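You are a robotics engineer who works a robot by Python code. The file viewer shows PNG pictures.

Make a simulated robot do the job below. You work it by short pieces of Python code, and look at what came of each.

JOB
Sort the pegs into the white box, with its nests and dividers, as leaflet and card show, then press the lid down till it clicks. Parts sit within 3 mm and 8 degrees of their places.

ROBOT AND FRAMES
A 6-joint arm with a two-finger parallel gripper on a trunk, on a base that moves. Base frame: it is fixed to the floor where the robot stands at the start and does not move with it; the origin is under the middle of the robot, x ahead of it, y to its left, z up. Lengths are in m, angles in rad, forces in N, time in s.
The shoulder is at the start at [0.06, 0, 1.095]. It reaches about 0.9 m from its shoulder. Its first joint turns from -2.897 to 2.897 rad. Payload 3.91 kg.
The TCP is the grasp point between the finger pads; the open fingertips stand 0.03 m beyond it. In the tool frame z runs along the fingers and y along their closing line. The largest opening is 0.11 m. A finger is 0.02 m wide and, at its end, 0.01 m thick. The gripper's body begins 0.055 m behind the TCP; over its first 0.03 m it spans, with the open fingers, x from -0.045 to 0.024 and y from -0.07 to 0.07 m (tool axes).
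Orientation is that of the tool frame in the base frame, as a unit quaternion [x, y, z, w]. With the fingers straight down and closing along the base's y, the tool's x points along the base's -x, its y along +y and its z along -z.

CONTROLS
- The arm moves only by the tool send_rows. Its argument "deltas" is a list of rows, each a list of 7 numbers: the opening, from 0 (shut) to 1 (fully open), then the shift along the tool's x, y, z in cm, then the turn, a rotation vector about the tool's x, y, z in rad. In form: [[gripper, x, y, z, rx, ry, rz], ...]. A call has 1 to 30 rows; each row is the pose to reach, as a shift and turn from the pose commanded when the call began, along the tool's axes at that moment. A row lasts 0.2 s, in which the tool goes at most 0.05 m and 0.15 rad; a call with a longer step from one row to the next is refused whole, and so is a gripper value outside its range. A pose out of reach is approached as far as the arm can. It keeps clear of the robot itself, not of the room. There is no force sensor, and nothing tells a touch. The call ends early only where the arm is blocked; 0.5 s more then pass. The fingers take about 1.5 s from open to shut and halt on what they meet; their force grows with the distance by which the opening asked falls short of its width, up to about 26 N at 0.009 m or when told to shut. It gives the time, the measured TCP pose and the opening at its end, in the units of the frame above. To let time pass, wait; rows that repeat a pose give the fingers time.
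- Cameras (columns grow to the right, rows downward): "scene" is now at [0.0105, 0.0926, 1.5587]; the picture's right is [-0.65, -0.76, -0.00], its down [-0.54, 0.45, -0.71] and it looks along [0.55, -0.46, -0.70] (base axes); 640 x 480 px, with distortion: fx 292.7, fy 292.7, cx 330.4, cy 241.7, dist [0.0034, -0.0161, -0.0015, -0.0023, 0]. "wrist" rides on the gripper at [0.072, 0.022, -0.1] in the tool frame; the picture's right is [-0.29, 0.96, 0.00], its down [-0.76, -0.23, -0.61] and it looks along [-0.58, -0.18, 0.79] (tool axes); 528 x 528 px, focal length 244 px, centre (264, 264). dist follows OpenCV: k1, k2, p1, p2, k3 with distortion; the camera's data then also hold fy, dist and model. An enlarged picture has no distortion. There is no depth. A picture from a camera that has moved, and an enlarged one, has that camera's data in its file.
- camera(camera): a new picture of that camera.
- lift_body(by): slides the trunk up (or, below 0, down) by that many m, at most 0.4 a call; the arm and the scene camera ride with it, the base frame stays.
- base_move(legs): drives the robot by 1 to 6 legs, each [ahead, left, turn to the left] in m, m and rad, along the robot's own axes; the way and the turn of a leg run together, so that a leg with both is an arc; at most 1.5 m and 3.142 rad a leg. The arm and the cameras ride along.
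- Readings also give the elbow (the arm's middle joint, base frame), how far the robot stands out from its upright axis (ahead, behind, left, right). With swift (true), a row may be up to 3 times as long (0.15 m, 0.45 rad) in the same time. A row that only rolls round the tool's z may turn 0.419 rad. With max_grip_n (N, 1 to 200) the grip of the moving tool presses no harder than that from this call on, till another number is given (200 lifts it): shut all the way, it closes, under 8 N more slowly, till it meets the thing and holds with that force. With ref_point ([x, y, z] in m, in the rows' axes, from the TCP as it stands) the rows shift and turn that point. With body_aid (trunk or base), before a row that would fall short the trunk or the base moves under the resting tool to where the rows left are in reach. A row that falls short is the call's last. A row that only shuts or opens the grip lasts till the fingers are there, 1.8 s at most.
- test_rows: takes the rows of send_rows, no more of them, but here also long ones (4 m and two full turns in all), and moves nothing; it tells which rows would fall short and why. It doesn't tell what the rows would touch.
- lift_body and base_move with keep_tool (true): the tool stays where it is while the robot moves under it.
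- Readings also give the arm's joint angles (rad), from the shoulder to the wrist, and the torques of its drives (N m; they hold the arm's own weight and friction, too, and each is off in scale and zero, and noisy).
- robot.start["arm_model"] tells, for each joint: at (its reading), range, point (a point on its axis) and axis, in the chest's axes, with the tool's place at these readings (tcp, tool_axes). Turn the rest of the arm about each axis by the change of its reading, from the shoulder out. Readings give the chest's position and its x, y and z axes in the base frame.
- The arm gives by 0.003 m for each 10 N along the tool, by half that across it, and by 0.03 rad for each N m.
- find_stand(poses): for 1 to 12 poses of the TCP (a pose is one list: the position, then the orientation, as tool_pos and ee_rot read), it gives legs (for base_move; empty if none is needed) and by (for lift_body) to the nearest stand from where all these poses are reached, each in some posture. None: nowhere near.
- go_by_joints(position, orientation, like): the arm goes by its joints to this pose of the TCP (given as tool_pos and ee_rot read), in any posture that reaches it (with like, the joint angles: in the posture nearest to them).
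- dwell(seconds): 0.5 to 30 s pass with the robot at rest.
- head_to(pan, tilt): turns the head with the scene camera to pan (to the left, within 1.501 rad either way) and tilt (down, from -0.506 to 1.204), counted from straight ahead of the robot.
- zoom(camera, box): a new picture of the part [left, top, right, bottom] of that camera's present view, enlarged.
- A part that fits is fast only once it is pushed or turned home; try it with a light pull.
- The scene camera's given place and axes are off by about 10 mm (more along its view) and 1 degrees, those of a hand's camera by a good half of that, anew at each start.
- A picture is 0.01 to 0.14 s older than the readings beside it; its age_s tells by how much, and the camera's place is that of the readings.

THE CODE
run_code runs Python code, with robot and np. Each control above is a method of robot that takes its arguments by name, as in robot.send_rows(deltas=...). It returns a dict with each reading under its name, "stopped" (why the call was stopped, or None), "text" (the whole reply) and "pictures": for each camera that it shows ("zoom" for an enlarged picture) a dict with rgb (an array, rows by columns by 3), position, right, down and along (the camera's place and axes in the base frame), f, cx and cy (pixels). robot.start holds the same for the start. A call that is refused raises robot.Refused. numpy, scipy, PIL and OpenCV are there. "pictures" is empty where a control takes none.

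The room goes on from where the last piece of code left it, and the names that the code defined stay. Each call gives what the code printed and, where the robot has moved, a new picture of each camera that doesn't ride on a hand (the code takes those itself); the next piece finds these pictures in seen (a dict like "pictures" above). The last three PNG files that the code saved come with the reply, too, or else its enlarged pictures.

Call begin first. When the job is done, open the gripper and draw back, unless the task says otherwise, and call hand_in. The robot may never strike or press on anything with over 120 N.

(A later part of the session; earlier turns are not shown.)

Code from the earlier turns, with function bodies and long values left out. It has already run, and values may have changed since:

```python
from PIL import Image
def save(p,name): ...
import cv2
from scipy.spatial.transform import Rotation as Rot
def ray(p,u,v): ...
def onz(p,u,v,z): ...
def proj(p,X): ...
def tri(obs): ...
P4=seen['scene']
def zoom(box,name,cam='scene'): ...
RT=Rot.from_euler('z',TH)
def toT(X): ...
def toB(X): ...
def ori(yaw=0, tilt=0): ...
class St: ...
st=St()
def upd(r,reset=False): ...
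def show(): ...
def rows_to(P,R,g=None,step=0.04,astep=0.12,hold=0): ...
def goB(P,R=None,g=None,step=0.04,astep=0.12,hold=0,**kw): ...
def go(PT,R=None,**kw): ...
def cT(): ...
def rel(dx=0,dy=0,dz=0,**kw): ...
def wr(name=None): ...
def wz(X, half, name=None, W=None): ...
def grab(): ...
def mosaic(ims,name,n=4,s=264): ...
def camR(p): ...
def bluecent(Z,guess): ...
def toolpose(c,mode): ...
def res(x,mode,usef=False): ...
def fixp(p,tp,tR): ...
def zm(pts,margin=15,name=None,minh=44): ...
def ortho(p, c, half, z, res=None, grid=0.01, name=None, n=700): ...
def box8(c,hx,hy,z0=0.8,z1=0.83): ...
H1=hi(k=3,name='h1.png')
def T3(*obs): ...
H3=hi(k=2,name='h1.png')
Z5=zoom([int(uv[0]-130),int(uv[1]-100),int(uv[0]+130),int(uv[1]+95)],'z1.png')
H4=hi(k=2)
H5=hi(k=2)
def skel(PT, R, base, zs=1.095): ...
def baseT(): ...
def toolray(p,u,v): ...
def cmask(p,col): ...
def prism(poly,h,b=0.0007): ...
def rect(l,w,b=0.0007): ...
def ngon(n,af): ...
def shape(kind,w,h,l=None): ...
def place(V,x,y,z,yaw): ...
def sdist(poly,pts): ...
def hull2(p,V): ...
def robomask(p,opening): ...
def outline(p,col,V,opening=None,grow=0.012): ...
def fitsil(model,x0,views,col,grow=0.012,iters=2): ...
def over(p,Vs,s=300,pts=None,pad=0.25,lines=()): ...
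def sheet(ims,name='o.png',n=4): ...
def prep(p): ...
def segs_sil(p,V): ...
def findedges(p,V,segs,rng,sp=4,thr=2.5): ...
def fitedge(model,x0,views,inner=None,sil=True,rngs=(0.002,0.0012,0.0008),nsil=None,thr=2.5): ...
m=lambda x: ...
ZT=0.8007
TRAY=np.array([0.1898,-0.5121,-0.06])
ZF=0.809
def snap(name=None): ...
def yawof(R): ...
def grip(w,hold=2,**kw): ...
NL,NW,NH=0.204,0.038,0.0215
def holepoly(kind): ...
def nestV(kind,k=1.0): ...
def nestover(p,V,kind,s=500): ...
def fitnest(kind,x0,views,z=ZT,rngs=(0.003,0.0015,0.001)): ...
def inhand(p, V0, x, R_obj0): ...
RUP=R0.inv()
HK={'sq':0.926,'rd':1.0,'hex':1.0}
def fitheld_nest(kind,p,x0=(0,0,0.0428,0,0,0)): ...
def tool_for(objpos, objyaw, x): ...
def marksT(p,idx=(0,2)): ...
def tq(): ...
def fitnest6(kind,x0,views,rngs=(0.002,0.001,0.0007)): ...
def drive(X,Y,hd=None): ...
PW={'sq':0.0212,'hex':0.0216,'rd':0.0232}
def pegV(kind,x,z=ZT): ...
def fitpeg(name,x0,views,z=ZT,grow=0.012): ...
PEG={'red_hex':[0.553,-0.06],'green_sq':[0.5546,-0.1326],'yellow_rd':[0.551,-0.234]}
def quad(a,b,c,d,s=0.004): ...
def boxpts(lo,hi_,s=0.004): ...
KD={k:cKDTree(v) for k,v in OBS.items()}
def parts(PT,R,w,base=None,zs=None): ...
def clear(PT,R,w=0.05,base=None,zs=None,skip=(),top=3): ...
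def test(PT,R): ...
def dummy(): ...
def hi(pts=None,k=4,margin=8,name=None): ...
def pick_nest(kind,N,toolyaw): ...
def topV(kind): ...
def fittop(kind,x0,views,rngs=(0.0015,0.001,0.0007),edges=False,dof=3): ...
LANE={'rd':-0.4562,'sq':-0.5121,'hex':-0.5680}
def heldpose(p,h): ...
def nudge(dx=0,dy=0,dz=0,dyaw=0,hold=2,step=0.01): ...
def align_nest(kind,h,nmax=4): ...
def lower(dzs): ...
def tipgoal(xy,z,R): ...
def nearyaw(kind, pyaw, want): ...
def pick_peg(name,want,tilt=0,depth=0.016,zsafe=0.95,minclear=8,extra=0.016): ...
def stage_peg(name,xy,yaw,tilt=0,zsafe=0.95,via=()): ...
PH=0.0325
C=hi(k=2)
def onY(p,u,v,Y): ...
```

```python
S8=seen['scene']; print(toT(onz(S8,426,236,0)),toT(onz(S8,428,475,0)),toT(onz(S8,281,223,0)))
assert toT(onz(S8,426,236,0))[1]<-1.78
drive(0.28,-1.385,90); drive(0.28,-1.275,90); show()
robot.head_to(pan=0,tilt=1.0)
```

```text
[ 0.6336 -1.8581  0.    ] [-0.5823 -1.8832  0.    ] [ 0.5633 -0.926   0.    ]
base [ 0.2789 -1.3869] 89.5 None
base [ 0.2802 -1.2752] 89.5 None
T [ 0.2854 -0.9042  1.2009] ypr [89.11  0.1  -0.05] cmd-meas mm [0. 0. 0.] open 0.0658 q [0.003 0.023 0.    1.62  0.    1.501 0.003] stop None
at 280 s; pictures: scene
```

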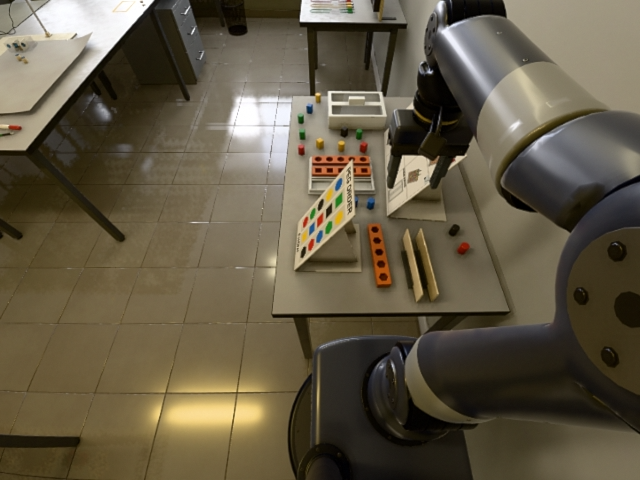

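```python
print('support apex',onY(H4,422,472,-0.7526),onY(C,571,625,-0.7526))
r=upd(robot.lift_body(by=0.045),True); print(r['trunk travel left (down, up)'],baseT())
def pathclear(pts,w,held=None,skip=(),n=8):
    worst=[]
    for (P0,R0_),(P1,R1) in zip(pts[:-1],pts[1:]):
        L=[]
        for t in np.linspace(0,1,n):
            P=(1-t)*np.array(P0)+t*np.array(P1); R=R0_*Rot.from_rotvec(t*(R0_.inv()*R1).as_rotvec()); c=clear(P,R,w,skip=skip,top=1)
            L.append(c[0] if c!='unreachable' else (-999,'unreach',''))
            if held is not None:
                Hh=(RT.inv()*R).apply(held)+P; L+=[(round(1000*KD[o].query(Hh)[0].min()),'held',o) for o in KD if o not in skip]
        worst.append(min(L))
    return worst
HN=boxpts((-0.102,-0.019,0.022),(0.102,0.019,0.0435))
path=[([0.288,-0.836,0.8438],ori(93)),([0.295,-0.836,0.93],ori(93)),([0.295,-0.60,0.93],ori(93)),([0.22,-0.568,0.93],ori(45)),([0.19,-0.568,0.93],ori(0)),([0.19,-0.568,0.85],ori(0))]
print(pathclear(path,0.04,HN))
go([0.33,-0.85,1.2],ori(93)); go([0.33,-0.836,1.0],ori(93),hold=1); snap(); A=hi(k=2); Image.fromarray(A['rgb'][:700]).save('h1.png')
x,e,n,V=fitnest('hex',[0.2883,-0.8362,92.8],[A]); print(x,e,n); NHx=x; sheet([nestover(A,V,'hex',400)])
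```

```text
support apex [ 0.177  -0.7526  0.9806] [ 0.172  -0.7526  1.003 ]
[-0.58, 0.01] (array([ 0.2803, -1.2752,  1.5621]), np.float64(1.1382))
[(21, 'body', 'card'), (36, 'body', 'card'), (44, 'cam', 'card'), (76, 'held', 'leaflet'), (17, 'fore', 'card')]
[ 0.2885 -0.8362 92.7284  0.9564] 0.08 317
at 284 s; pictures: scene, h1.png, o.png
```

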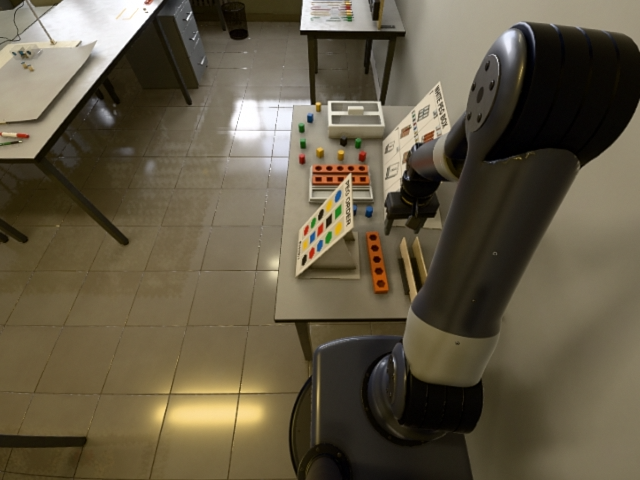

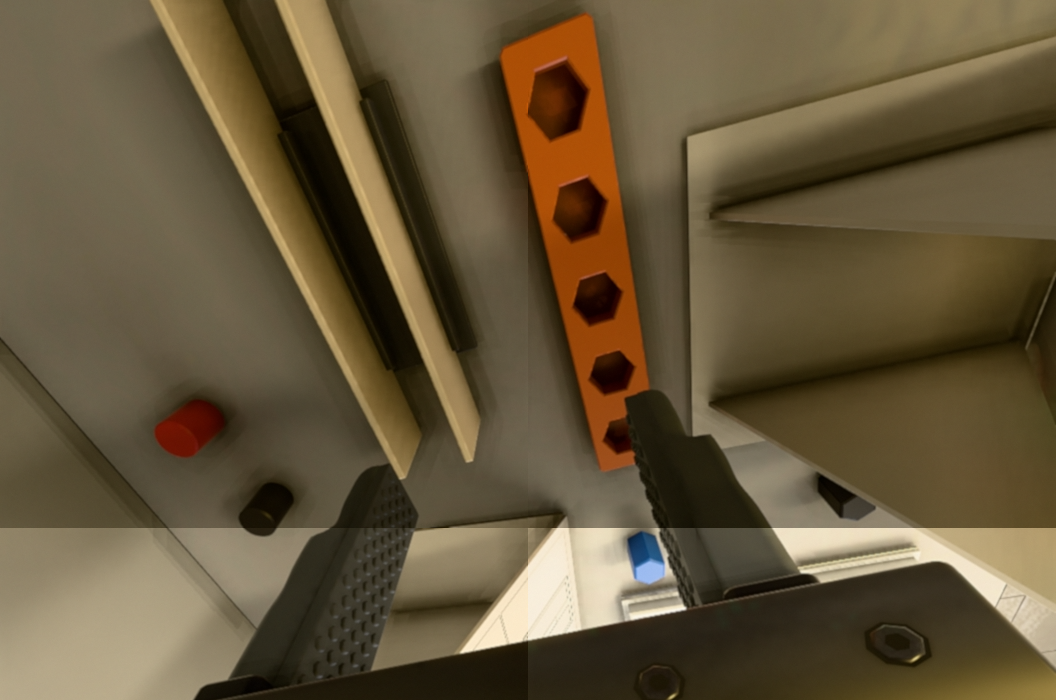

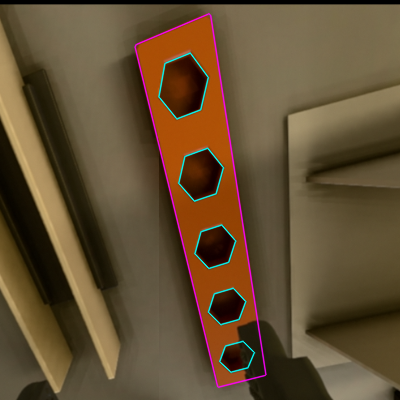

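```python
HK['hex']=0.956
for t in (6,8,10):
    f=lambda x,y,z,yaw:(tipgoal([x,y],z,ori(yaw,t)),ori(yaw,t))
    path=[f(0.2885,-0.836,0.8145,93),f(0.295,-0.836,0.90,93),f(0.295,-0.60,0.90,93),f(0.22,-0.568,0.90,45),f(0.19,-0.568,0.90,0),f(0.19,-0.568,0.822,0)]
    print(t,pathclear(path,0.054))
for xy in [(0.04,-0.62),(0.09,-0.645),(0.29,-0.72),(0.04,-0.56)]:
    for t in (0,-10):
        R=ori(90,t); print(xy,t,clear(tipgoal(xy,0.817,R),R,0.04),'front',clear([*xy,0.855],ori(-90),0.04,(-0.29,-0.45,0),1.138,top=2))
```

```text
6 [(17, 'finger', 'card'), (38, 'body', 'card'), (56, 'cam', 'card'), (79, 'fore', 'card'), (24, 'fore', 'card')]
8 [(17, 'finger', 'card'), (38, 'body', 'card'), (56, 'finger', 'leaflet'), (80, 'fore', 'card'), (26, 'fore', 'card')]
10 [(17, 'finger', 'card'), (37, 'body', 'card'), (56, 'finger', 'leaflet'), (81, 'fore', 'card'), (29, 'fore', 'card')]
(0.04, -0.62) 0 [(74, 'body', 'card'), (82, 'cam', 'card'), (84, 'fore', 'card')] front [(53, 'body', 'card'), (87, 'finger', 'card')]
(0.04, -0.62) -10 [(54, 'body', 'card'), (71, 'wrist', 'card'), (72, 'cam', 'card')] front [(53, 'body', 'card'), (87, 'finger', 'card')]
(0.09, -0.645) 0 [(37, 'cam', 'card'), (44, 'wrist', 'card'), (49, 'body', 'card')] front [(28, 'body', 'card'), (46, 'wrist', 'card')]
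(0.09, -0.645) -10 [(22, 'wrist', 'card'), (27, 'body', 'card'), (28, 'cam', 'card')] front [(28, 'body', 'card'), (46, 'wrist', 'card')]
(0.29, -0.72) 0 [(23, 'finger', 'leaflet'), (24, 'body', 'card'), (24, 'finger', 'card')] front [(16, 'fore', 'card'), (26, 'body', 'card')]
(0.29, -0.72) -10 [(21, 'body', 'card'), (23, 'finger', 'card'), (24, 'finger', 'leaflet')] front [(16, 'fore', 'card'), (26, 'body', 'card')]
(0.04, -0.56) 0 unreachable front [(113, 'body', 'card'), (141, 'wrist', 'card')]
(0.04, -0.56) -10 [(72, 'upper', 'card'), (74, 'fore', 'card'), (87, 'cam', 'card')] front [(113, 'body', 'card'), (141, 'wrist', 'card')]
at 284 s; pictures: none, as the robot has not moved
```

```python
def pick_nest(kind,N,toolyaw,tilt=0):
    V=place(shape('box',NW,NH,NL),N[0],N[1],ZT,N[2]); off=toolyaw-N[2]; R=ori(toolyaw,tilt)
    go(tipgoal(N,0.875,R),R,g=0.5,step=0.025,hold=2); snap(); B=hi(V,k=3); x,e,n,_=fitnest(kind,N[:3],[B]); print('hover',x,e,n)
    assert np.linalg.norm(x[:2]-N[:2])<0.004
    bias=cT()-toT(B['tp']); print('bias',bias); R=ori(x[2]+off,tilt)
    go(tipgoal(x,0.8143,R)+bias,R,g=0.49,step=0.015,hold=2); print('grip',grip(0,max_grip_n=24))
    rel(dz=0.03,step=0.01,hold=1); snap(); D=hi(k=3); t=np.radians(tilt)
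    h,e,n,V=fitheld_nest(kind,D,(-0.0136*np.sin(t),0,0.03+0.0136*np.cos(t),0,-tilt,0)); print('held',h,e,n); sheet([nestover(D,V,kind,500)]); return h
R=ori(92.7,8); go(tipgoal([0.295,-0.836],0.96,R),R,g=0.5); hx=pick_nest('hex',NHx,NHx[2],8)
```

```text
hover [ 0.2886 -0.8372 92.7797  0.949 ] 0.06 542
bias [ 0.0004 -0.0003 -0.0001]
grip 0.0372
held [-0.0021  0.0003  0.0429 -0.4687 -8.2031  0.0091] 0.03 469
at 291 s; pictures: scene, o.png
```

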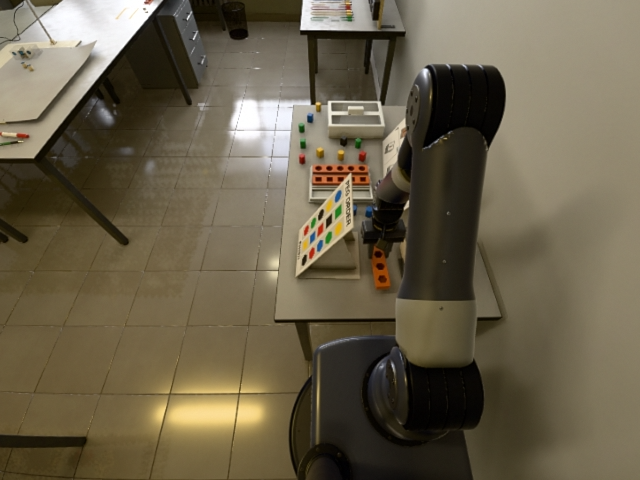

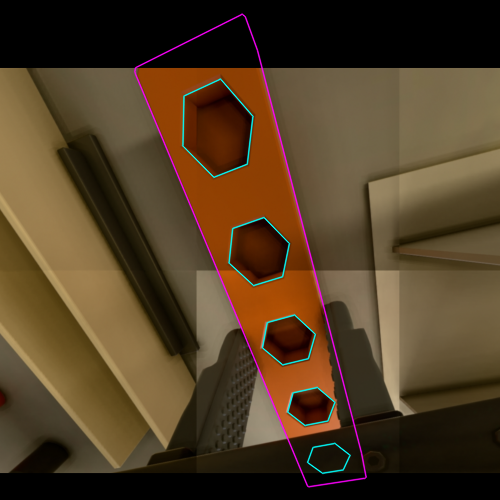

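```python
HK['hex']=0.95
f=lambda x,y,z,yaw,t=8:(tipgoal([x,y],z,ori(yaw,t)),ori(yaw,t))
for P,R in [f(0.295,-0.836,0.90,93),f(0.295,-0.60,0.90,93),f(0.22,-0.568,0.90,45),f(0.19,-0.568,0.90,0)]: go(P,R,step=0.025,astep=0.1)
h0=hx.copy(); h0[3]=0; P,R=tool_for([TRAY[0],LANE['hex'],0.845],TRAY[2],h0); go(P,R,step=0.015,hold=1); show()
print(clear(toT(st.p),st.R,0.04),baseT())
P,R=tool_for([TRAY[0],LANE['hex'],0.8245],TRAY[2],h0); go(P,R,step=0.01,hold=2); show()
hx,c=align_nest('hex',hx)
E=hi(k=3); a=ortho(E,[0.15,-0.54],(0.075,0.08),0.8195,n=600,grid=0.005,name='o.png')
```

```text
T [ 0.1921 -0.5667  0.887 ] ypr [ 0.05  8.28 -0.11] cmd-meas mm [ 1.7 -1.6  0.8] open 0.0372 q [-0.099  1.358  0.     0.595  0.154  1.18   1.604] stop None
[(50, 'fore', 'card'), (86, 'body', 'card'), (108, 'upper', 'card')] (array([ 0.28  , -1.2741,  1.5621]), np.float64(1.1383))
T [ 0.1934 -0.5672  0.8675] ypr [ 0.05  8.28 -0.11] cmd-meas mm [ 0.4 -1.1 -0.2] open 0.0372 q [-0.099  1.395  0.     0.583  0.155  1.155  1.599] stop None
err mm [ 1.1513 -0.6914] yaw 0.06 z 0.8239 pitch 0.28 ref [ 0.1903 -0.5125 -0.0258]
err mm [ 0.1106 -0.4655] yaw 0.07 z 0.8239 pitch 0.31 ref [ 0.1904 -0.5128  0.0268]
at 301 s; pictures: scene, o.png
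```

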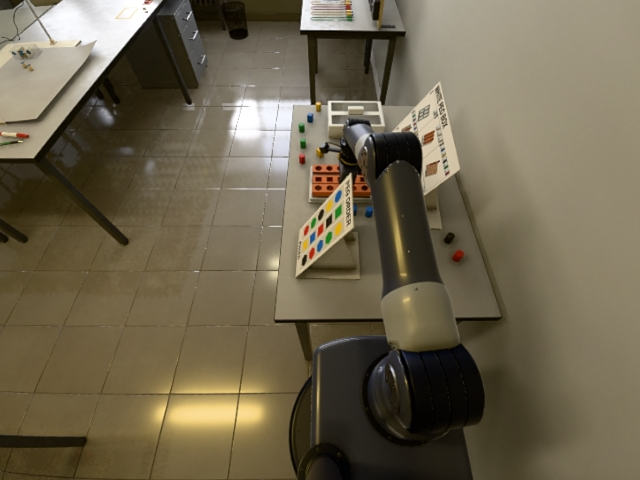

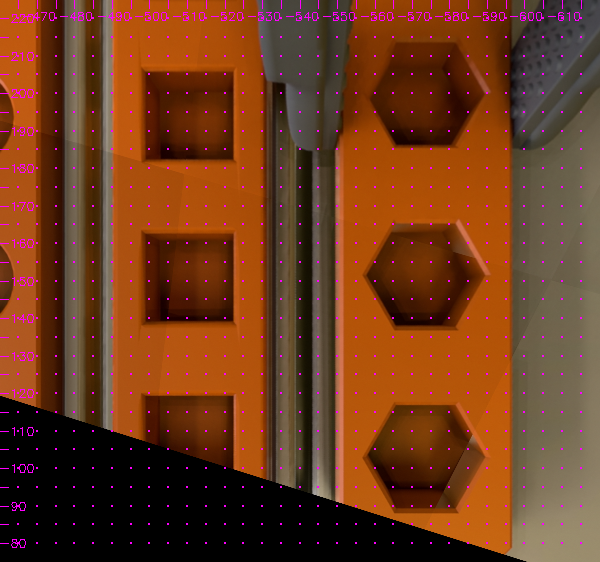

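```python
nudge(0,-0.0002,0)
lower([0.003,0.006,0.009,0.012,0.015])
snap(); F=hi(k=3); h,e,n,V=fitheld_nest('hex',F,hx); print(h,heldpose(F,h),fittop('sq',[0.19,-0.5121,0,ZF,0],[F],dof=5)[0]); dummy()
```

```text
0.003 [-2.   1.   0.1] [-0.2  0.3 -0.1  0.2 -0.1 -0.1  0. ]
0.006 [-2.5  0.4  0.3] [ 0.2 -0.6 -0.1  0.1 -0.  -0.1 -0. ]
0.009 [-2.4  0.4 -0.1] [-0.2 -0.7 -0.2  0.3 -0.1 -0.   0. ]
0.012 [-1.   0.7 -0.2] [-0.2 -0.1 -0.2  0.2  0.  -0.1  0. ]
0.015 [-1.4  0.3  0.1] [ 0.   0.1 -0.   0.2 -0.  -0.   0. ]
[-0.0021  0.0002  0.0431 -0.3176 -7.9484  0.1016] (array([ 0.1901, -0.5684,  0.8097]), array([-0.1268,  0.2628,  0.2468])) [ 0.1902 -0.5121 -0.0738  0.8097  0.0307]
at 306 s; pictures: scene, d.png
```

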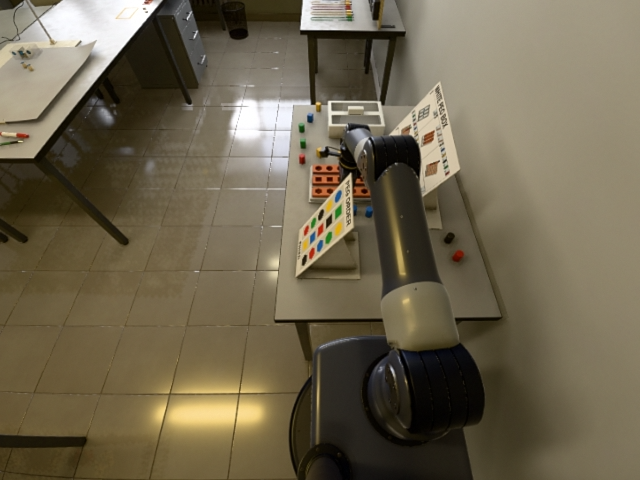

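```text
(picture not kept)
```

```python
lower([0.0015,0.003]); rel(dz=0.0025); grip(0.045); rel(dz=0.02,step=0.01); go([0.2,-0.57,0.96],ori(0),g=1,hold=1)
snap(); G=hi(k=3)
for kind in('rd','sq','hex'):
    x,e,n,V=fittop(kind,[0.19,LANE[kind],0,ZF,0],[G],dof=5); print(kind,x,e,n)
Image.fromarray(G['rgb'][::2,::2]).save('o.png')
PEG['black_rd']=[0.5304,-0.758]; PEG['red_rd']=[0.5428,-0.8231]
for k in('black_rd','red_rd'):
    x,e,n=fitpeg(k,PEG[k],[A]); print(k,x,e,n); PEG[k]=x
T=-12
p1=[([0.2,-0.57,0.96],ori(0)),([0.28,-0.62,1.0],ori(45)),([0.32,-0.8,1.0],ori(90,T)),f(0.45,-0.82,0.93,90,T),f(0.5304,-0.758,0.93,90,T),f(0.5304,-0.758,0.817,90,T)]
print(pathclear(p1,0.066))
p2=[f(0.5304,-0.758,0.93,90,T),f(0.45,-0.82,0.93,90,T),f(0.32,-0.8,0.93,90,T),f(0.3,-0.8,1.12,90,T),f(0.04,-0.68,1.12,90,T),f(0.04,-0.62,1.0,90,T),f(0.04,-0.55,0.9,90,T),f(0.04,-0.55,0.817,90,T)]
print(pathclear(p2,0.066))
```

```text
0.0015 [-1.8  0.3  1.4] [ 0.   1.7  0.1  0.6  0.3  0.  -0.1]
0.003 [-1.7  0.4  2.9] [-0.7  4.   0.   1.3  0.1 -0.3 -0. ]
rd [ 0.1907 -0.4564 -0.2443  0.8097 -0.2822] 0.07 208
sq [ 0.1909 -0.5122 -0.0947  0.81    0.0366] 0.03 388
hex [ 0.1904 -0.5684 -0.0671  0.8097 -0.0398] 0.05 346
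black_rd [ 0.5383 -0.7519] 0.06 16
red_rd [ 0.5422 -0.8227] 0.15 45
[(52, 'cam', 'card'), (24, 'cam', 'card'), (49, 'body', 'card'), (26, 'body', 'leaflet'), (26, 'body', 'leaflet')]
[(26, 'body', 'leaflet'), (50, 'body', 'card'), (45, 'body', 'card'), (53, 'finger', 'card'), (104, 'body', 'card'), (104, 'body', 'card'), (70, 'upper', 'card')]
at 310 s; pictures: scene, o.png
```

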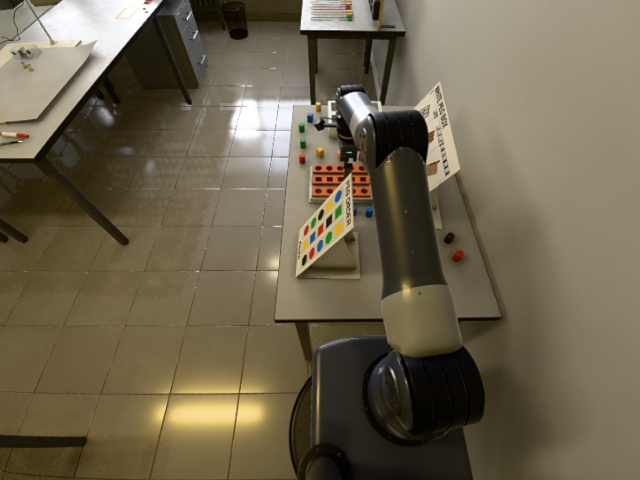

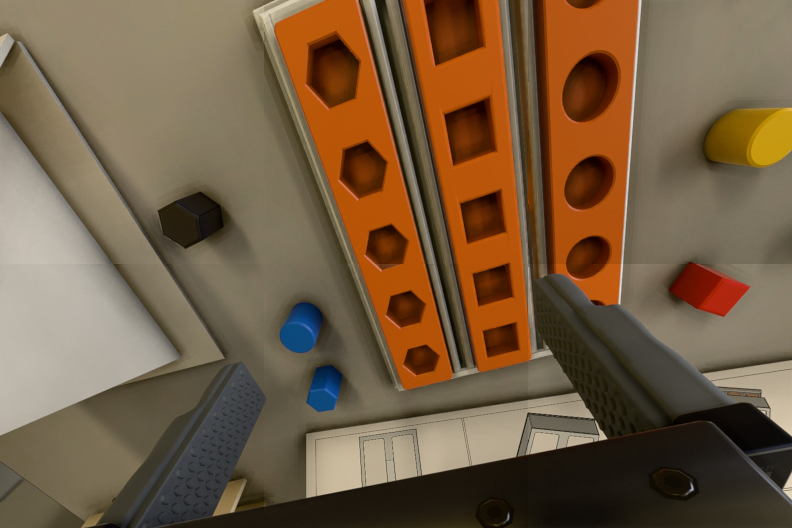

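```python
_outline=outline
def outline(p,col,V,opening=None,grow=0.012):
    if col=='black':
        poly=hull2(p,V); dist=np.linalg.norm(toB(V.mean(0))-p['position']); g=int(0.012*p['f']/dist)
        roi=np.zeros(p['rgb'].shape[:2],np.uint8); cv2.fillConvexPoly(roi,poly.astype(np.int32),1)
        big=cv2.dilate(roi,np.ones((2*g+1,)*2))>0; rm=robomask(p,p.get('open',0.11)); v=p['rgb'].max(2)
        st.blk=0.5*(np.percentile(v[(roi>0)&~rm],70)+np.percentile(v[big&(roi==0)&~rm],35))
    return _outline(p,col,V,opening,grow)
PEG['black_rd']=np.array([0.5304,-0.758])
go([0.25,-0.6,1.13],ori(0),g=0.6); go([0.36,-0.8,1.13],ori(90,T)); go(*f(0.5,-0.82,0.95,90,T),hold=1); snap(); B=hi(box8([0.535,-0.79],0.03,0.06),k=3)
ims=[]
for k in('black_rd','red_rd'):
    x,e,n=fitpeg(k,PEG[k],[B]); print(k,x,e,n); PEG[k]=x; ims.append(over(B,pegV('rd',x)))
sheet(ims)
```

```text
black_rd [ 0.5316 -0.7565] 0.05 52
red_rd [ 0.5432 -0.8226] 0.07 58
at 317 s; pictures: scene, o.png
```

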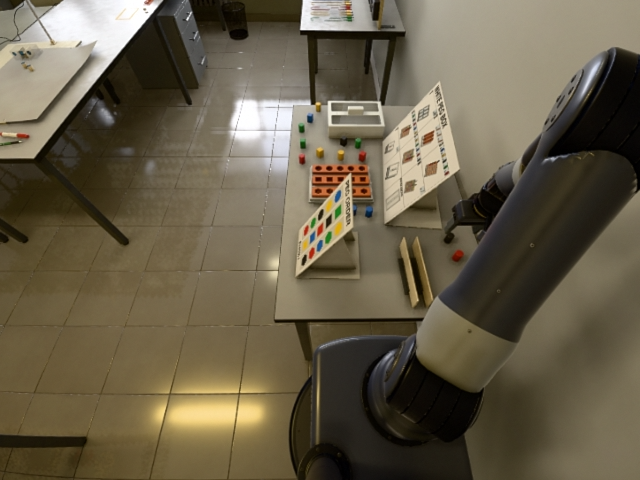

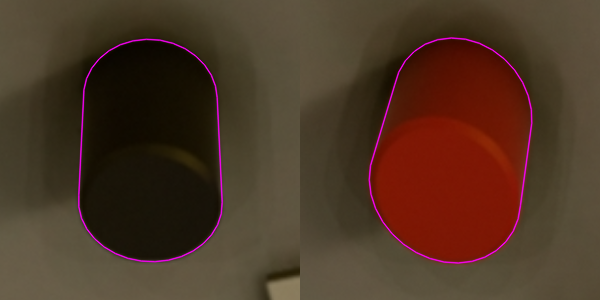

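```python
def runpath(pts,**kw):
    for P,R in pts: go(P,R,**kw)
ims=[pick_peg('red_rd',90,tilt=T,zsafe=0.96)]
out=[f(0.535,-0.82,0.93,90,T),f(0.4,-0.82,0.95,90,T),f(0.33,-0.8,1.13,90,T),f(0.04,-0.68,1.13,90,T),f(0.04,-0.62,1.0,90,T)]
runpath(out); runpath([f(0.04,-0.57,0.9,90,T)])
ims.append(stage_peg('red_rd',[0.04,-0.55],90,tilt=T,zsafe=0.92)); sheet(ims)
```

```text
clear [(27, 'body', 'wall'), (50, 'fore', 'wall'), (54, 'wrist', 'wall')]
red_rd fit [ 0.543  -0.8227] 0.08 147
grip 0.0227
clear [(71, 'upper', 'card'), (74, 'fore', 'card'), (89, 'cam', 'card')]
red_rd now at [ 0.0387 -0.551 ] 0.06 146
at 340 s; pictures: scene, o.png
```

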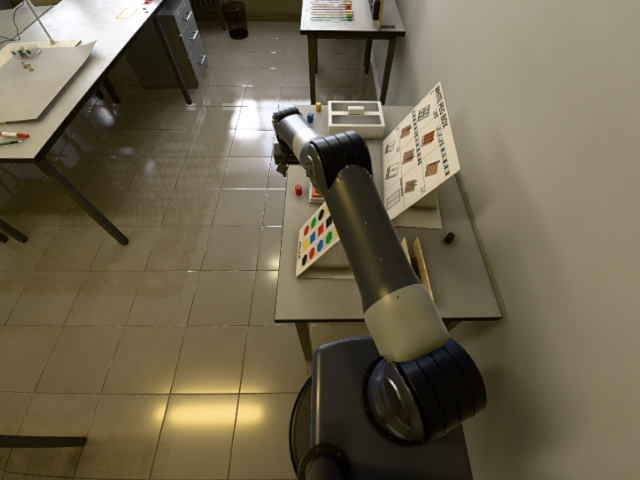

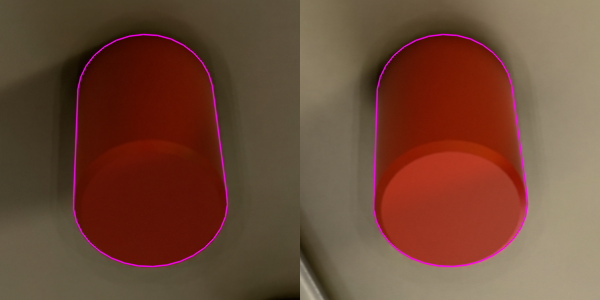

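```python
runpath(out[::-1][:3]); go([0.396,-0.9,1.02],ori(90),g=1,hold=1); snap(); DV1=hi(k=3); 
go(*f(0.5,-0.82,0.95,90,T),g=0.6)
ims=[pick_peg('black_rd',90,tilt=T,zsafe=0.96)]
runpath([f(0.532,-0.80,0.88,90,T)]+out[1:]); runpath([f(0.04,-0.62,0.9,90,T)])
ims.append(stage_peg('black_rd',[0.04,-0.62],90,tilt=T,zsafe=0.92)); sheet(ims)
ortho(DV1,[0.396,-0.88],(0.04,0.115),0.853,n=1100,name='h1.png'); None
```

```text
clear [(38, 'body', 'wall'), (41, 'finger', 'leaflet'), (51, 'body', 'leaflet')]
black_rd fit [ 0.5314 -0.7573] 0.1 141
grip 0.0228
clear [(50, 'body', 'card'), (67, 'wrist', 'card'), (70, 'cam', 'card')]
black_rd now at [ 0.039  -0.6202] 0.07 145
at 371 s; pictures: scene, o.png, h1.png
```

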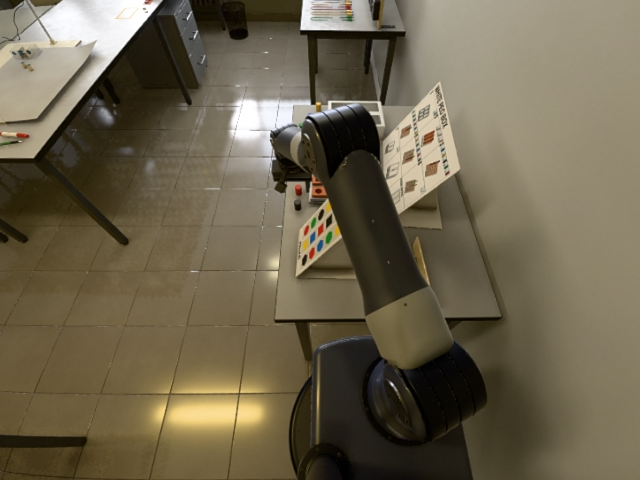

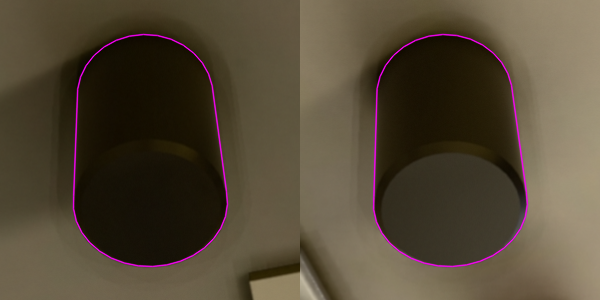

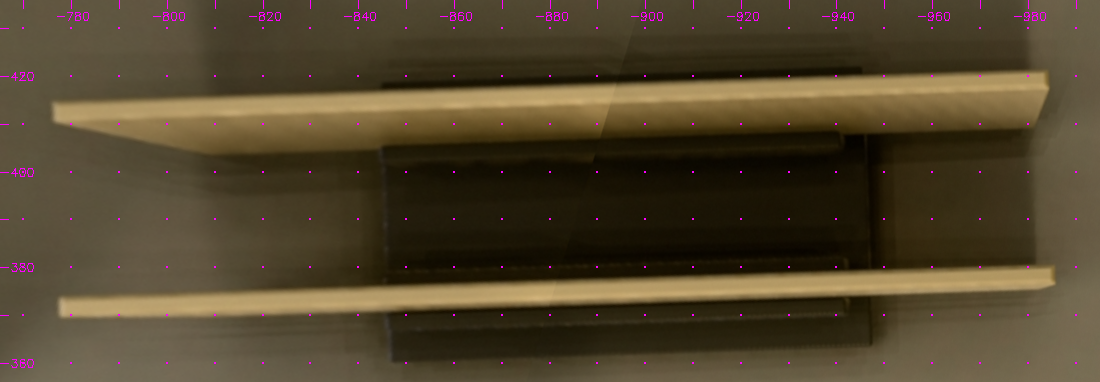

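```python
runpath([f(0.04,-0.62,1.0,90,T),f(0.04,-0.68,1.13,90,T)]); go([0.28,-0.9,1.22],ori(90))
drive(0.28,-1.385); drive(-0.42,-1.39,0); drive(-0.42,-0.42,0); drive(-0.30,-0.42,0); show(); print(baseT())
robot.head_to(pan=0.1,tilt=1.0)
go([0.13,-0.22,1.12],ori(0),g=1,hold=1); snap(); A=hi(k=3)
init={'yellow_hex':[0.112,-0.062],'blue_sq':[0.077,-0.141],'green_rd':[0.045,-0.207],'green_hex':[0.274,-0.30],'black_sq':[0.217,-0.288],'red_sq':[0.283,-0.378]}
ims=[]
for k,v in init.items():
    try:
        x,e,n=fitpeg(k,v,[A],grow=0.018); print(k,x,e,n); PEG[k]=x; ims.append(over(A,pegV(k.split('_')[1],x),s=200,pad=0.6))
    except Exception as ex: print(k,'fail',ex)
sheet(ims,n=6); Image.fromarray(A['rgb'][::2,::2]).save('h1.png')
```

```text
base [ 0.2803 -1.3846] 89.5 None
base [-0.4198 -1.3871] 0.1 None
base [-0.4231 -0.4251] 0.3 None
base [-0.2998 -0.4205] 0.3 None
T [ 0.0754 -0.4165  1.2186] ypr [ 0.7  -0.21 -0.08] cmd-meas mm [0. 0. 0.] open 0.0657 q [-0.01   0.047  0.     1.672  0.     1.419  0.003] stop None
(array([-0.2998, -0.4205,  0.0044]), np.float64(1.1375))
yellow_hex [ 0.107  -0.0564  9.0228] 0.09 60
blue_sq [  0.0723  -0.1345 -15.4665] 0.19 49
green_rd [ 0.0379 -0.2014] 0.05 22
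green_hex [ 0.2677 -0.2988  0.6304] 0.21 38
black_sq [ 0.2108 -0.2816 29.3334] 0.65 25
red_sq [  0.2787  -0.3751 -35.6244] 0.22 40
at 395 s; pictures: scene, o.png, h1.png
```

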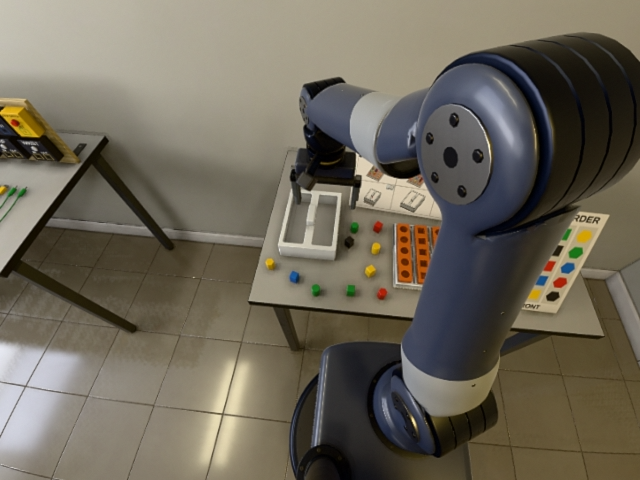

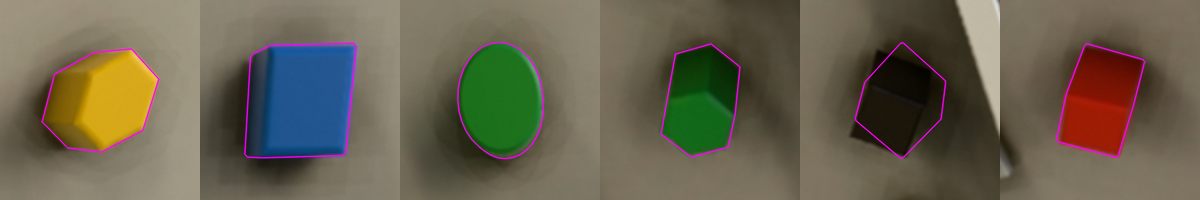

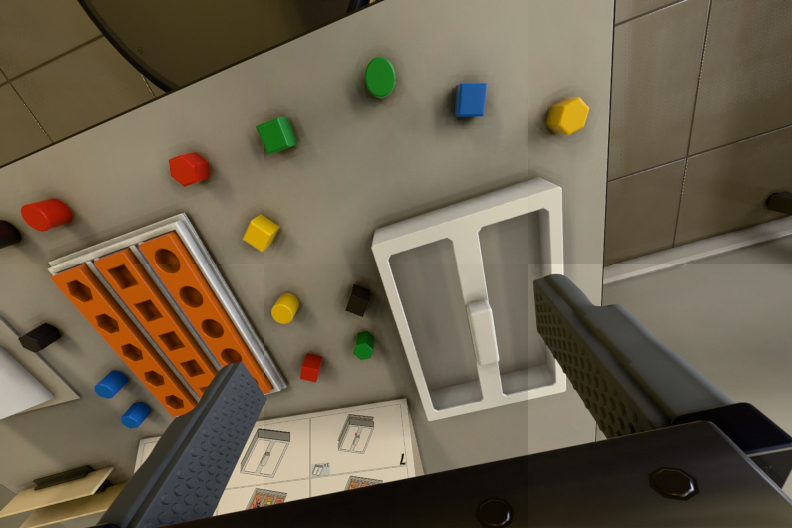

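```python
def fitpeg_multi(name,x0,views,rng=0.003):
    kind=name.split('_')[1]; best=None
    for y in np.arange(0,90 if kind=='sq' else 60,10):
        x,e,n=fitedge(lambda x:pegV(kind,x),[x0[0],x0[1],y],views,rngs=(rng,0.002,0.001),thr=1.5)
        if best is None or e/n<best[1]/best[2]: best=(x,e,n)
    return best
x,e,n=fitpeg_multi('black_sq',[0.2115,-0.283],[A,H1,H3]); print(x,e,n); PEG['black_sq']=x; ims=[over(p,pegV('sq',x),s=200,pad=0.6) for p in(A,H1,H3)]
x0=toT(onz(G,372,448,ZT+PH)); print(x0)
x,e,n=fitpeg_multi('black_hex',x0,[G,H1,H4]); print(x,e,n); PEG['black_hex']=x; ims+=[over(p,pegV('hex',x),s=200,pad=0.6) for p in(G,H1,H4)]
sheet(ims,'h1.png',n=6)
PEG['blue_rd']=np.array([0.2272,-0.6425]); PEG['blue_hex']=np.array([0.2812,-0.6492,-8.]); PEG['yellow_sq']=np.array([0.1157,-0.3556,37.05])
ORDER={'rd':['blue','yellow','black','green','red'],'sq':['green','black','red','blue','yellow'],'hex':['yellow','green','blue','red','black']}
NEST={'rd':np.array([0.190,-0.4562,-0.05]),'sq':np.array([0.1902,-0.5121,-0.05]),'hex':np.array([0.190,-0.5683,-0.05])}
ZH=0.813; ZN=ZF+NH; PLACED=[]
def holexy(name,N=None):
    col,kind=name.split('_'); N=NEST[kind] if N is None else N; s=0.08-0.04*ORDER[kind].index(col); a=np.radians(N[2]); return np.array([N[0]+s*np.cos(a),N[1]+s*np.sin(a)])
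def heldpegV(p,kind,h):
    V=place(shape(kind,PW[kind],PH),0,0,0,90)
    return inhand(p,V,h,RUP)
def fitheld_peg(p,kind,h0,free=(0,1)):
    h0=np.array(h0,float); free=list(free)
    def mk(x): h=h0.copy(); h[free]=x; return h
    q=dict(p); q.pop('sm',None); prep(q); q['rm']=robomask(q,q['open']+0.006)
    x,e,n=fitedge(lambda x:heldpegV(q,kind,mk(x)),h0[free],[q],rngs=(0.002,0.001,0.0006),thr=1.5); return mk(x),e,n
def addmask(p,Vs):
    prep(p); m=np.zeros(p['rm'].shape,np.uint8)
    for V in Vs:
        if ((toB(V)-p['position'])@p['along']).min()>0.02: cv2.fillConvexPoly(m,np.clip(hull2(p,V),-2e4,2e4).astype(np.int32),1)
    p['rm']=p['rm']|(cv2.dilate(m,np.ones((13,13)))>0)
def placedV(): return [pegV(n.split('_')[1],[*holexy(n),0],ZH) for n in PLACED]
def fitholes(p,kind,extra=()):
    q=dict(p); addmask(q,placedV()+list(extra)); V0,n0,segs,ts=topV(kind); k=len(segs)//5
    keep=[s for i in range(5) if ORDER[kind][4-i]+'_'+kind not in PLACED for s in segs[i*k:(i+1)*k]]
    N=NEST[kind]; x,e,n=fitedge(lambda x:place(V0,x[0],x[1],ZF+0.0004,N[2]),N[:2],[q],inner=keep,sil=False,rngs=(0.0015,0.001,0.0007)); return np.r_[x,N[2]],e,n
def hover_peg(name,want=0,zsafe=0.92):
    col,kind=name.split('_'); h=np.array([0,0,st.pickz-ZT,0,0,0.]); yaw=nearyaw(kind,NEST[kind][2],want); xy=holexy(name); R=ori(yaw)
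    go([cT()[0],cT()[1],max(zsafe,cT()[2])],step=0.03); go([*xy,cT()[2]],R); go([*xy,ZN+0.004+h[2]],R,step=0.02,hold=2)
    for i in range(4):
        snap(); E=hi(np.vstack([box8(xy+[-0.02,0],0.035,0.02,ZN,ZN+0.04)]),k=4); h,e,n=fitheld_peg(E,kind,h); HV=heldpegV(E,kind,h)
        N,e2,n2=fitholes(E,kind,[HV]); c=toT(E['tp']+E['tR'].apply(h[:3])); d=holexy(name,N)-c[:2]
        print(' held',h[:3]*1000,e,n,'| nest off',(N-NEST[kind])[:2]*1000,e2,n2,'| err',d*1000,'z',c[2].round(4))
        V0,n0,segs,ts=topV(kind); im=over(E,[HV],s=330,pad=1.0,lines=np.split(place(V0,N[0],N[1],ZF+0.0004,N[2])[n0:-4],5))
        if n<15 or e>0.35 or n2<12 or e2>0.25 or np.abs(d).max()>0.004 or np.abs(h[:2]).max()>0.003: sheet([im]); raise RuntimeError('doubtful')
        if np.linalg.norm(d)<0.00045: break
        nudge(d[0]*0.9,d[1]*0.9)
    st.h=h; st.hz=c[2]; return im
go([0.2,-0.55,1.0],ori(0)); ims=[pick_peg('blue_rd',0,depth=0.011,zsafe=0.92)]; ims=[cv2.resize(ims[0],(330,330)),hover_peg('blue_rd')]; sheet(ims)
```

```text
[ 0.2113 -0.2854 52.6375] 0.25 140
[ 0.1453 -0.6705  0.8332]
[ 0.145  -0.6741 65.537 ] 0.17 175
clear [(35, 'fore', 'card'), (39, 'body', 'card'), (39, 'wrist', 'card')]
blue_rd fit [ 0.226  -0.6445] 0.02 132
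grip 0.0226
 held [-0.7055  0.167  51.9447] 0.04 88 | nest off [-0.3737 -0.8602] 0.04 255 | err [-1.1947 -2.0947] z 0.8353
 held [-0.6997  0.1607 51.9447] 0.04 85 | nest off [-0.4919 -1.1067] 0.1 246 | err [-0.3226 -0.0455] z 0.8349
at 409 s; pictures: scene, h1.png, o.png
```

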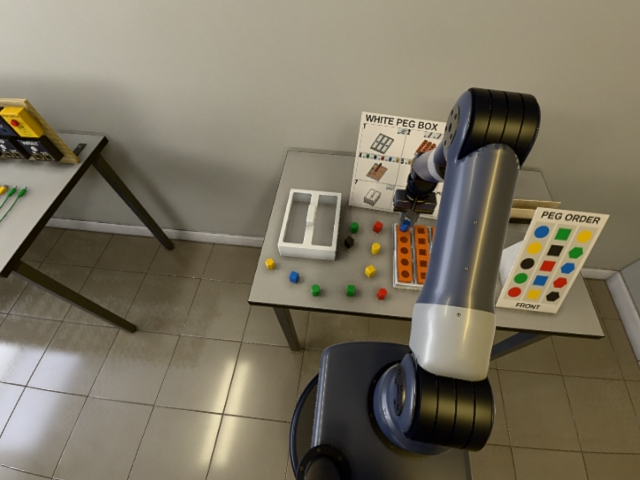

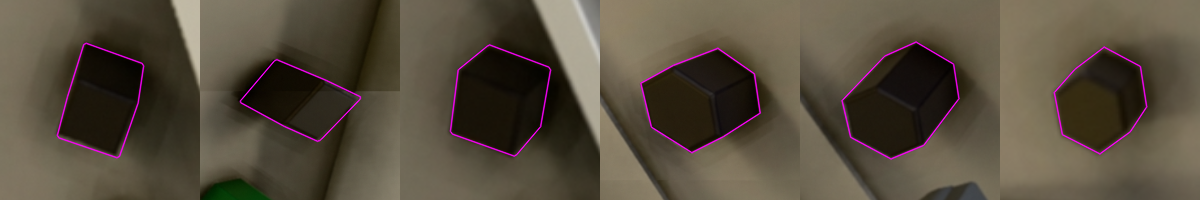

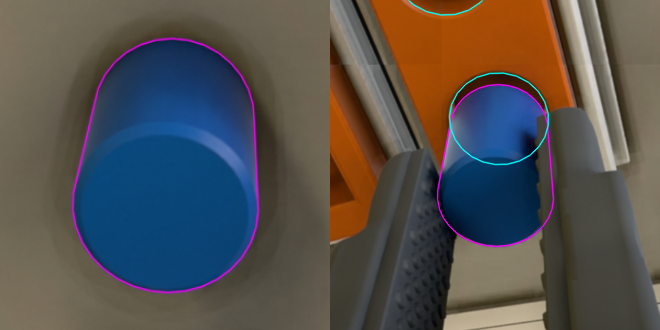

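```python
lower([0.004,0.008,0.012,0.016,0.019,0.021,0.0225,0.024])
snap(); E=hi(np.vstack([box8(holexy('blue_rd')+[-0.02,0],0.035,0.02,ZN,ZN+0.04)]),k=4); print(toT(E['tp'])[2]-st.h[2])
sheet([over(E,[heldpegV(E,'rd',st.h)],s=400,pad=1.0)])
```

```text
0.004 [0.5 2.2 1.4] [ 0.   0.3 -0.   0.6  0.1 -0.2 -0. ]
0.008 [-0.  2.  1.] [ 0.6  0.2 -0.2  0.5  0.1 -0.2 -0.1]
0.012 [-0.5  1.   0.6] [ 0.1  0.4  0.   0.1  0.  -0.1  0. ]
0.016 [0.3 2.6 0.1] [ 0.2 -0.6  0.   0.5  0.  -0.  -0.1]
0.019 [0.4 2.1 2.6] [-0.   2.7 -0.   1.4  0.2 -0.3 -0.1]
0.021 [0.3 1.3 5.8] [-0.   4.8 -0.3  1.8  0.1 -0.4 -0. ]
0.0225 [0.5 1.2 7.2] [-0.1  7.8 -0.2  2.5  0.  -0.7 -0. ]
0.024 [0.7 1.2 8.3] [-0.1  7.6 -0.1  2.5  0.2 -0.7 -0. ]
0.8154694057230523
at 414 s; pictures: scene, o.png
```

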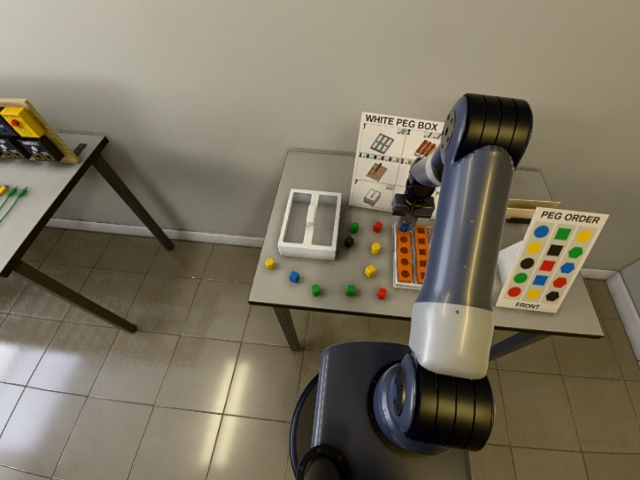

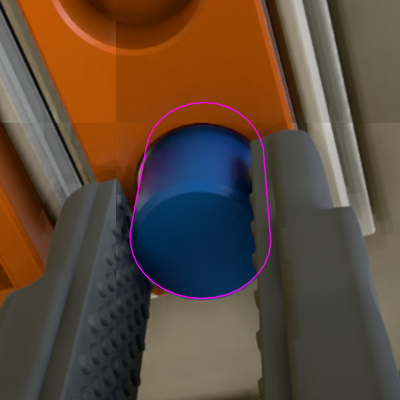

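```python
rel(dz=0.006,step=0.003); grip(PW['rd']+0.01); rel(dz=0.03,step=0.01); grip(0.08)
LOG=[]
def logit(): 
    LOG.append((st.p-st.cp,(st.R*st.cR.inv()).as_rotvec()))
    c={'W':wr(),'cp':st.cp,'cR':st.cR,'p':st.p,'R':st.R}; p,R=toolpose(c,'cam'); LOG.append((p-st.cp,(R*st.cR.inv()).as_rotvec()))
VS=[]
for P,y in [([0.24,-0.47,0.9],0),([0.2,-0.48,0.9],-80),([0.22,-0.48,0.9],80),([0.16,-0.5,0.92],0)]:
    go(P,ori(y),hold=2); logit(); snap(); VS.append(hi(box8([0.23,-0.485],0.06,0.05,0.81,0.85),k=4))
e=np.array([np.r_[a,b] for a,b in LOG]); print(RT.inv().apply(e[:,:3].mean(0))*1000,np.degrees(e[:,3:].mean(0)),e.std(0))
x,e_,n=fitedge(lambda x:pegV('rd',x[:2],x[2]),[0.27,-0.4565,0.818],VS[:3],rngs=(0.002,0.001),nsil=None,inner=[(96+j,96+(j+1)%32) for j in range(32)],sil=False); print(x,e_,n)
# square hole at X=0.19: floor outline for a few depths
ims=[]
for p in (VS[0],VS[1]):
    sq=lambda z,w=0.0109:np.array([(0.2298+a*w,-0.513+b*w,z) for a,b in((-1,-1),(1,-1),(1,1),(-1,1))])
    ims.append(over(p,[np.vstack([sq(ZN,0.013),sq(ZN-0.0001,0.013)])],s=450,pad=0.2,lines=[sq(ZN-0.0005),sq(0.818),sq(0.813)]))
ims.append(over(VS[1],[pegV('rd',x[:2],x[2])],s=450)); sheet(ims)
```

```text
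[-0.0328  1.5476 -0.0597] [ 0.0188  0.0283 -0.0471] [0.0008 0.0008 0.0005 0.0018 0.0016 0.0025]
[ 0.2703 -0.4577  0.8185] 0.16 205
at 430 s; pictures: scene, o.png
```

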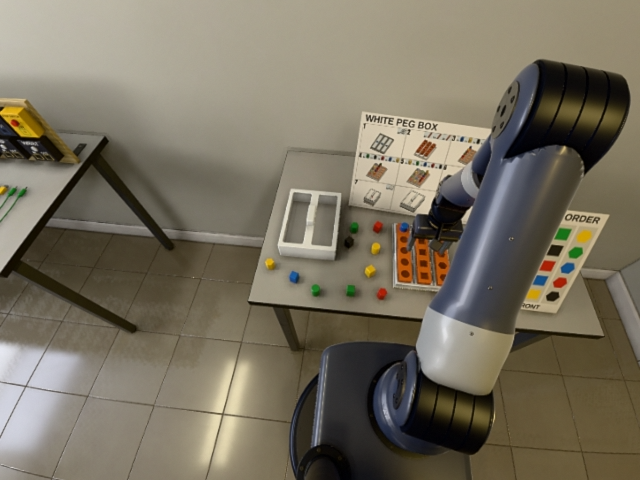

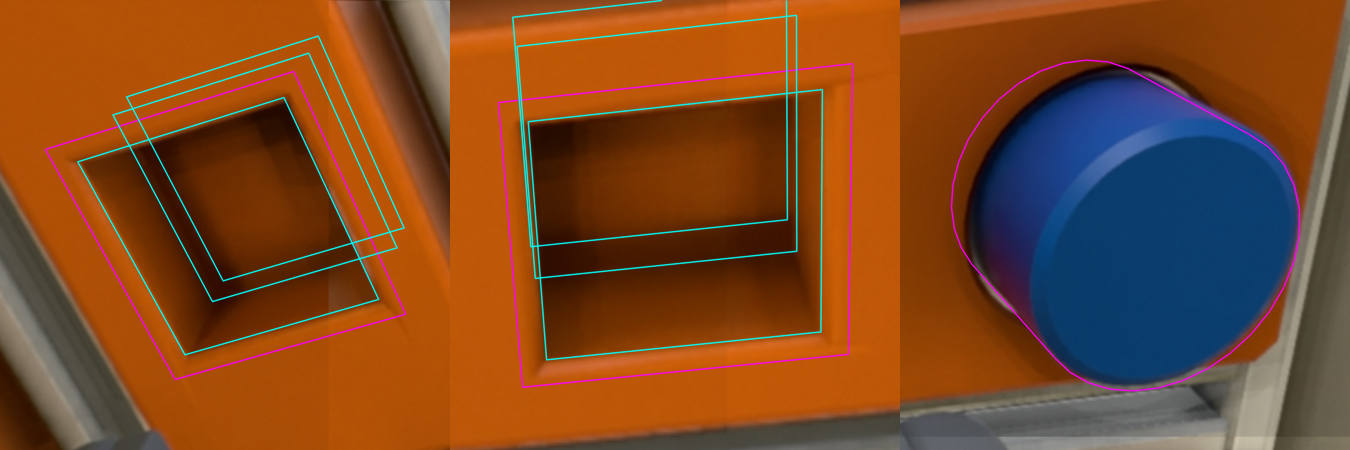

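```python
st.cp=st.cp+e[:,:3].mean(0); st.cR=Rot.from_rotvec(e[:,3:].mean(0))*st.cR
ZH=0.8184; PLACED.append('blue_rd')
def ztrue():
    c={'W':wr(),'cp':st.cp,'cR':st.cR,'p':st.p,'R':st.R}; return (toolpose(c,'cam')[0][2]+st.p[2])/2
def topsegs(kind):
    n={'rd':32,'hex':6,'sq':8}[kind]
    if kind=='sq': return []
    return [(3*n+j,3*n+(j+1)%n) for j in range(n)]
def insert_peg(name):
    col,kind=name.split('_'); z0=cT()[2]; b0=st.hz; t0=tq()
    go([cT()[0],cT()[1],z0-(b0-(ZN-0.0055))],step=0.003,hold=1); dev=ztrue()-cT()[2]; print(' mid dev',round(dev*1000,1),np.round(tq()-t0,1))
    if dev>0.0025:
        go([cT()[0],cT()[1],z0],step=0.005); raise RuntimeError('peg did not enter')
    go([cT()[0],cT()[1],z0-(b0-(ZH-0.003))],step=0.003,hold=2); zb=ztrue()-st.h[2]; print(' end bottom',round(zb,4),np.round(tq()-t0,1))
    if zb>ZH+0.0022: raise RuntimeError('peg not down')
    rel(dz=0.002); grip(PW[kind]+0.011); rel(dz=0.03,step=0.01,hold=1); grip(0.066); PLACED.append(name)
    snap(); V=pegV(kind,[*holexy(name),0],ZH); E=hi(V,k=4,margin=15); return over(E,[V],s=330,pad=0.6)
def do(name,pick=0,put=0,tilt=0,depth=0.014):
    a=cv2.resize(pick_peg(name,pick,depth=depth,zsafe=0.93),(330,330)); b=hover_peg(name,put,zsafe=0.93); c=insert_peg(name); return [a,b,c]
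ims=do('yellow_rd')+do('black_rd',pick=-90,put=0); sheet(ims,n=3)
```

```text
clear [(69, 'body', 'lid'), (86, 'finger', 'lid'), (119, 'cam', 'lid')]
yellow_rd fit [ 0.1956 -0.3708] 0.09 132
grip 0.023
 held [ 0.812   0.2324 47.8936] 0.06 85 | nest off [-0.1448 -0.1272] 0.03 218 | err [ 0.5805 -0.4934] z 0.8347
 held [ 0.8122  0.2028 47.8936] 0.05 87 | nest off [ 0.2274 -0.4161] 0.03 227 | err [0.7122 0.2888] z 0.8351
 held [ 0.796   0.2217 47.8936] 0.06 86 | nest off [ 0.4253 -0.1576] 0.03 249 | err [-0.2953 -0.0602] z 0.8353
 mid dev 0.2 [-0.2 -0.5  0.1  0.2  0.1 -0.1 -0. ]
 end bottom 0.8185 [-0.7  3.2 -0.1  1.2  0.1 -0.3  0. ]
clear [(53, 'body', 'card'), (87, 'finger', 'card'), (91, 'wrist', 'card')]
black_rd fit [ 0.0383 -0.6187] 0.05 129
grip 0.023
 held [ 0.4578  0.3379 49.3802] 0.1 79 | nest off [ 0.5109 -0.0906] 0.06 224 | err [0.5896 0.0718] z 0.8345
 held [ 0.4461  0.3282 49.3802] 0.1 82 | nest off [ 0.7932 -0.0512] 0.06 224 | err [0.7858 0.0758] z 0.8347
 held [ 0.3843  0.3594 49.3802] 0.1 89 | nest off [0.652  0.3087] 0.07 246 | err [-0.5456 -0.5145] z 0.8347
 held [ 0.3956  0.3437 49.3802] 0.12 87 | nest off [ 0.5431 -0.2119] 0.04 242 | err [-0.1933  0.0387] z 0.8345
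 mid dev 0.5 [ 0.1  0.2 -0.3 -0.2  0.1 -0.  -0. ]
 end bottom 0.8186 [ 0.3  2.6 -0.1  0.9  0.1 -0.1 -0.1]
at 471 s; pictures: scene, o.png
```

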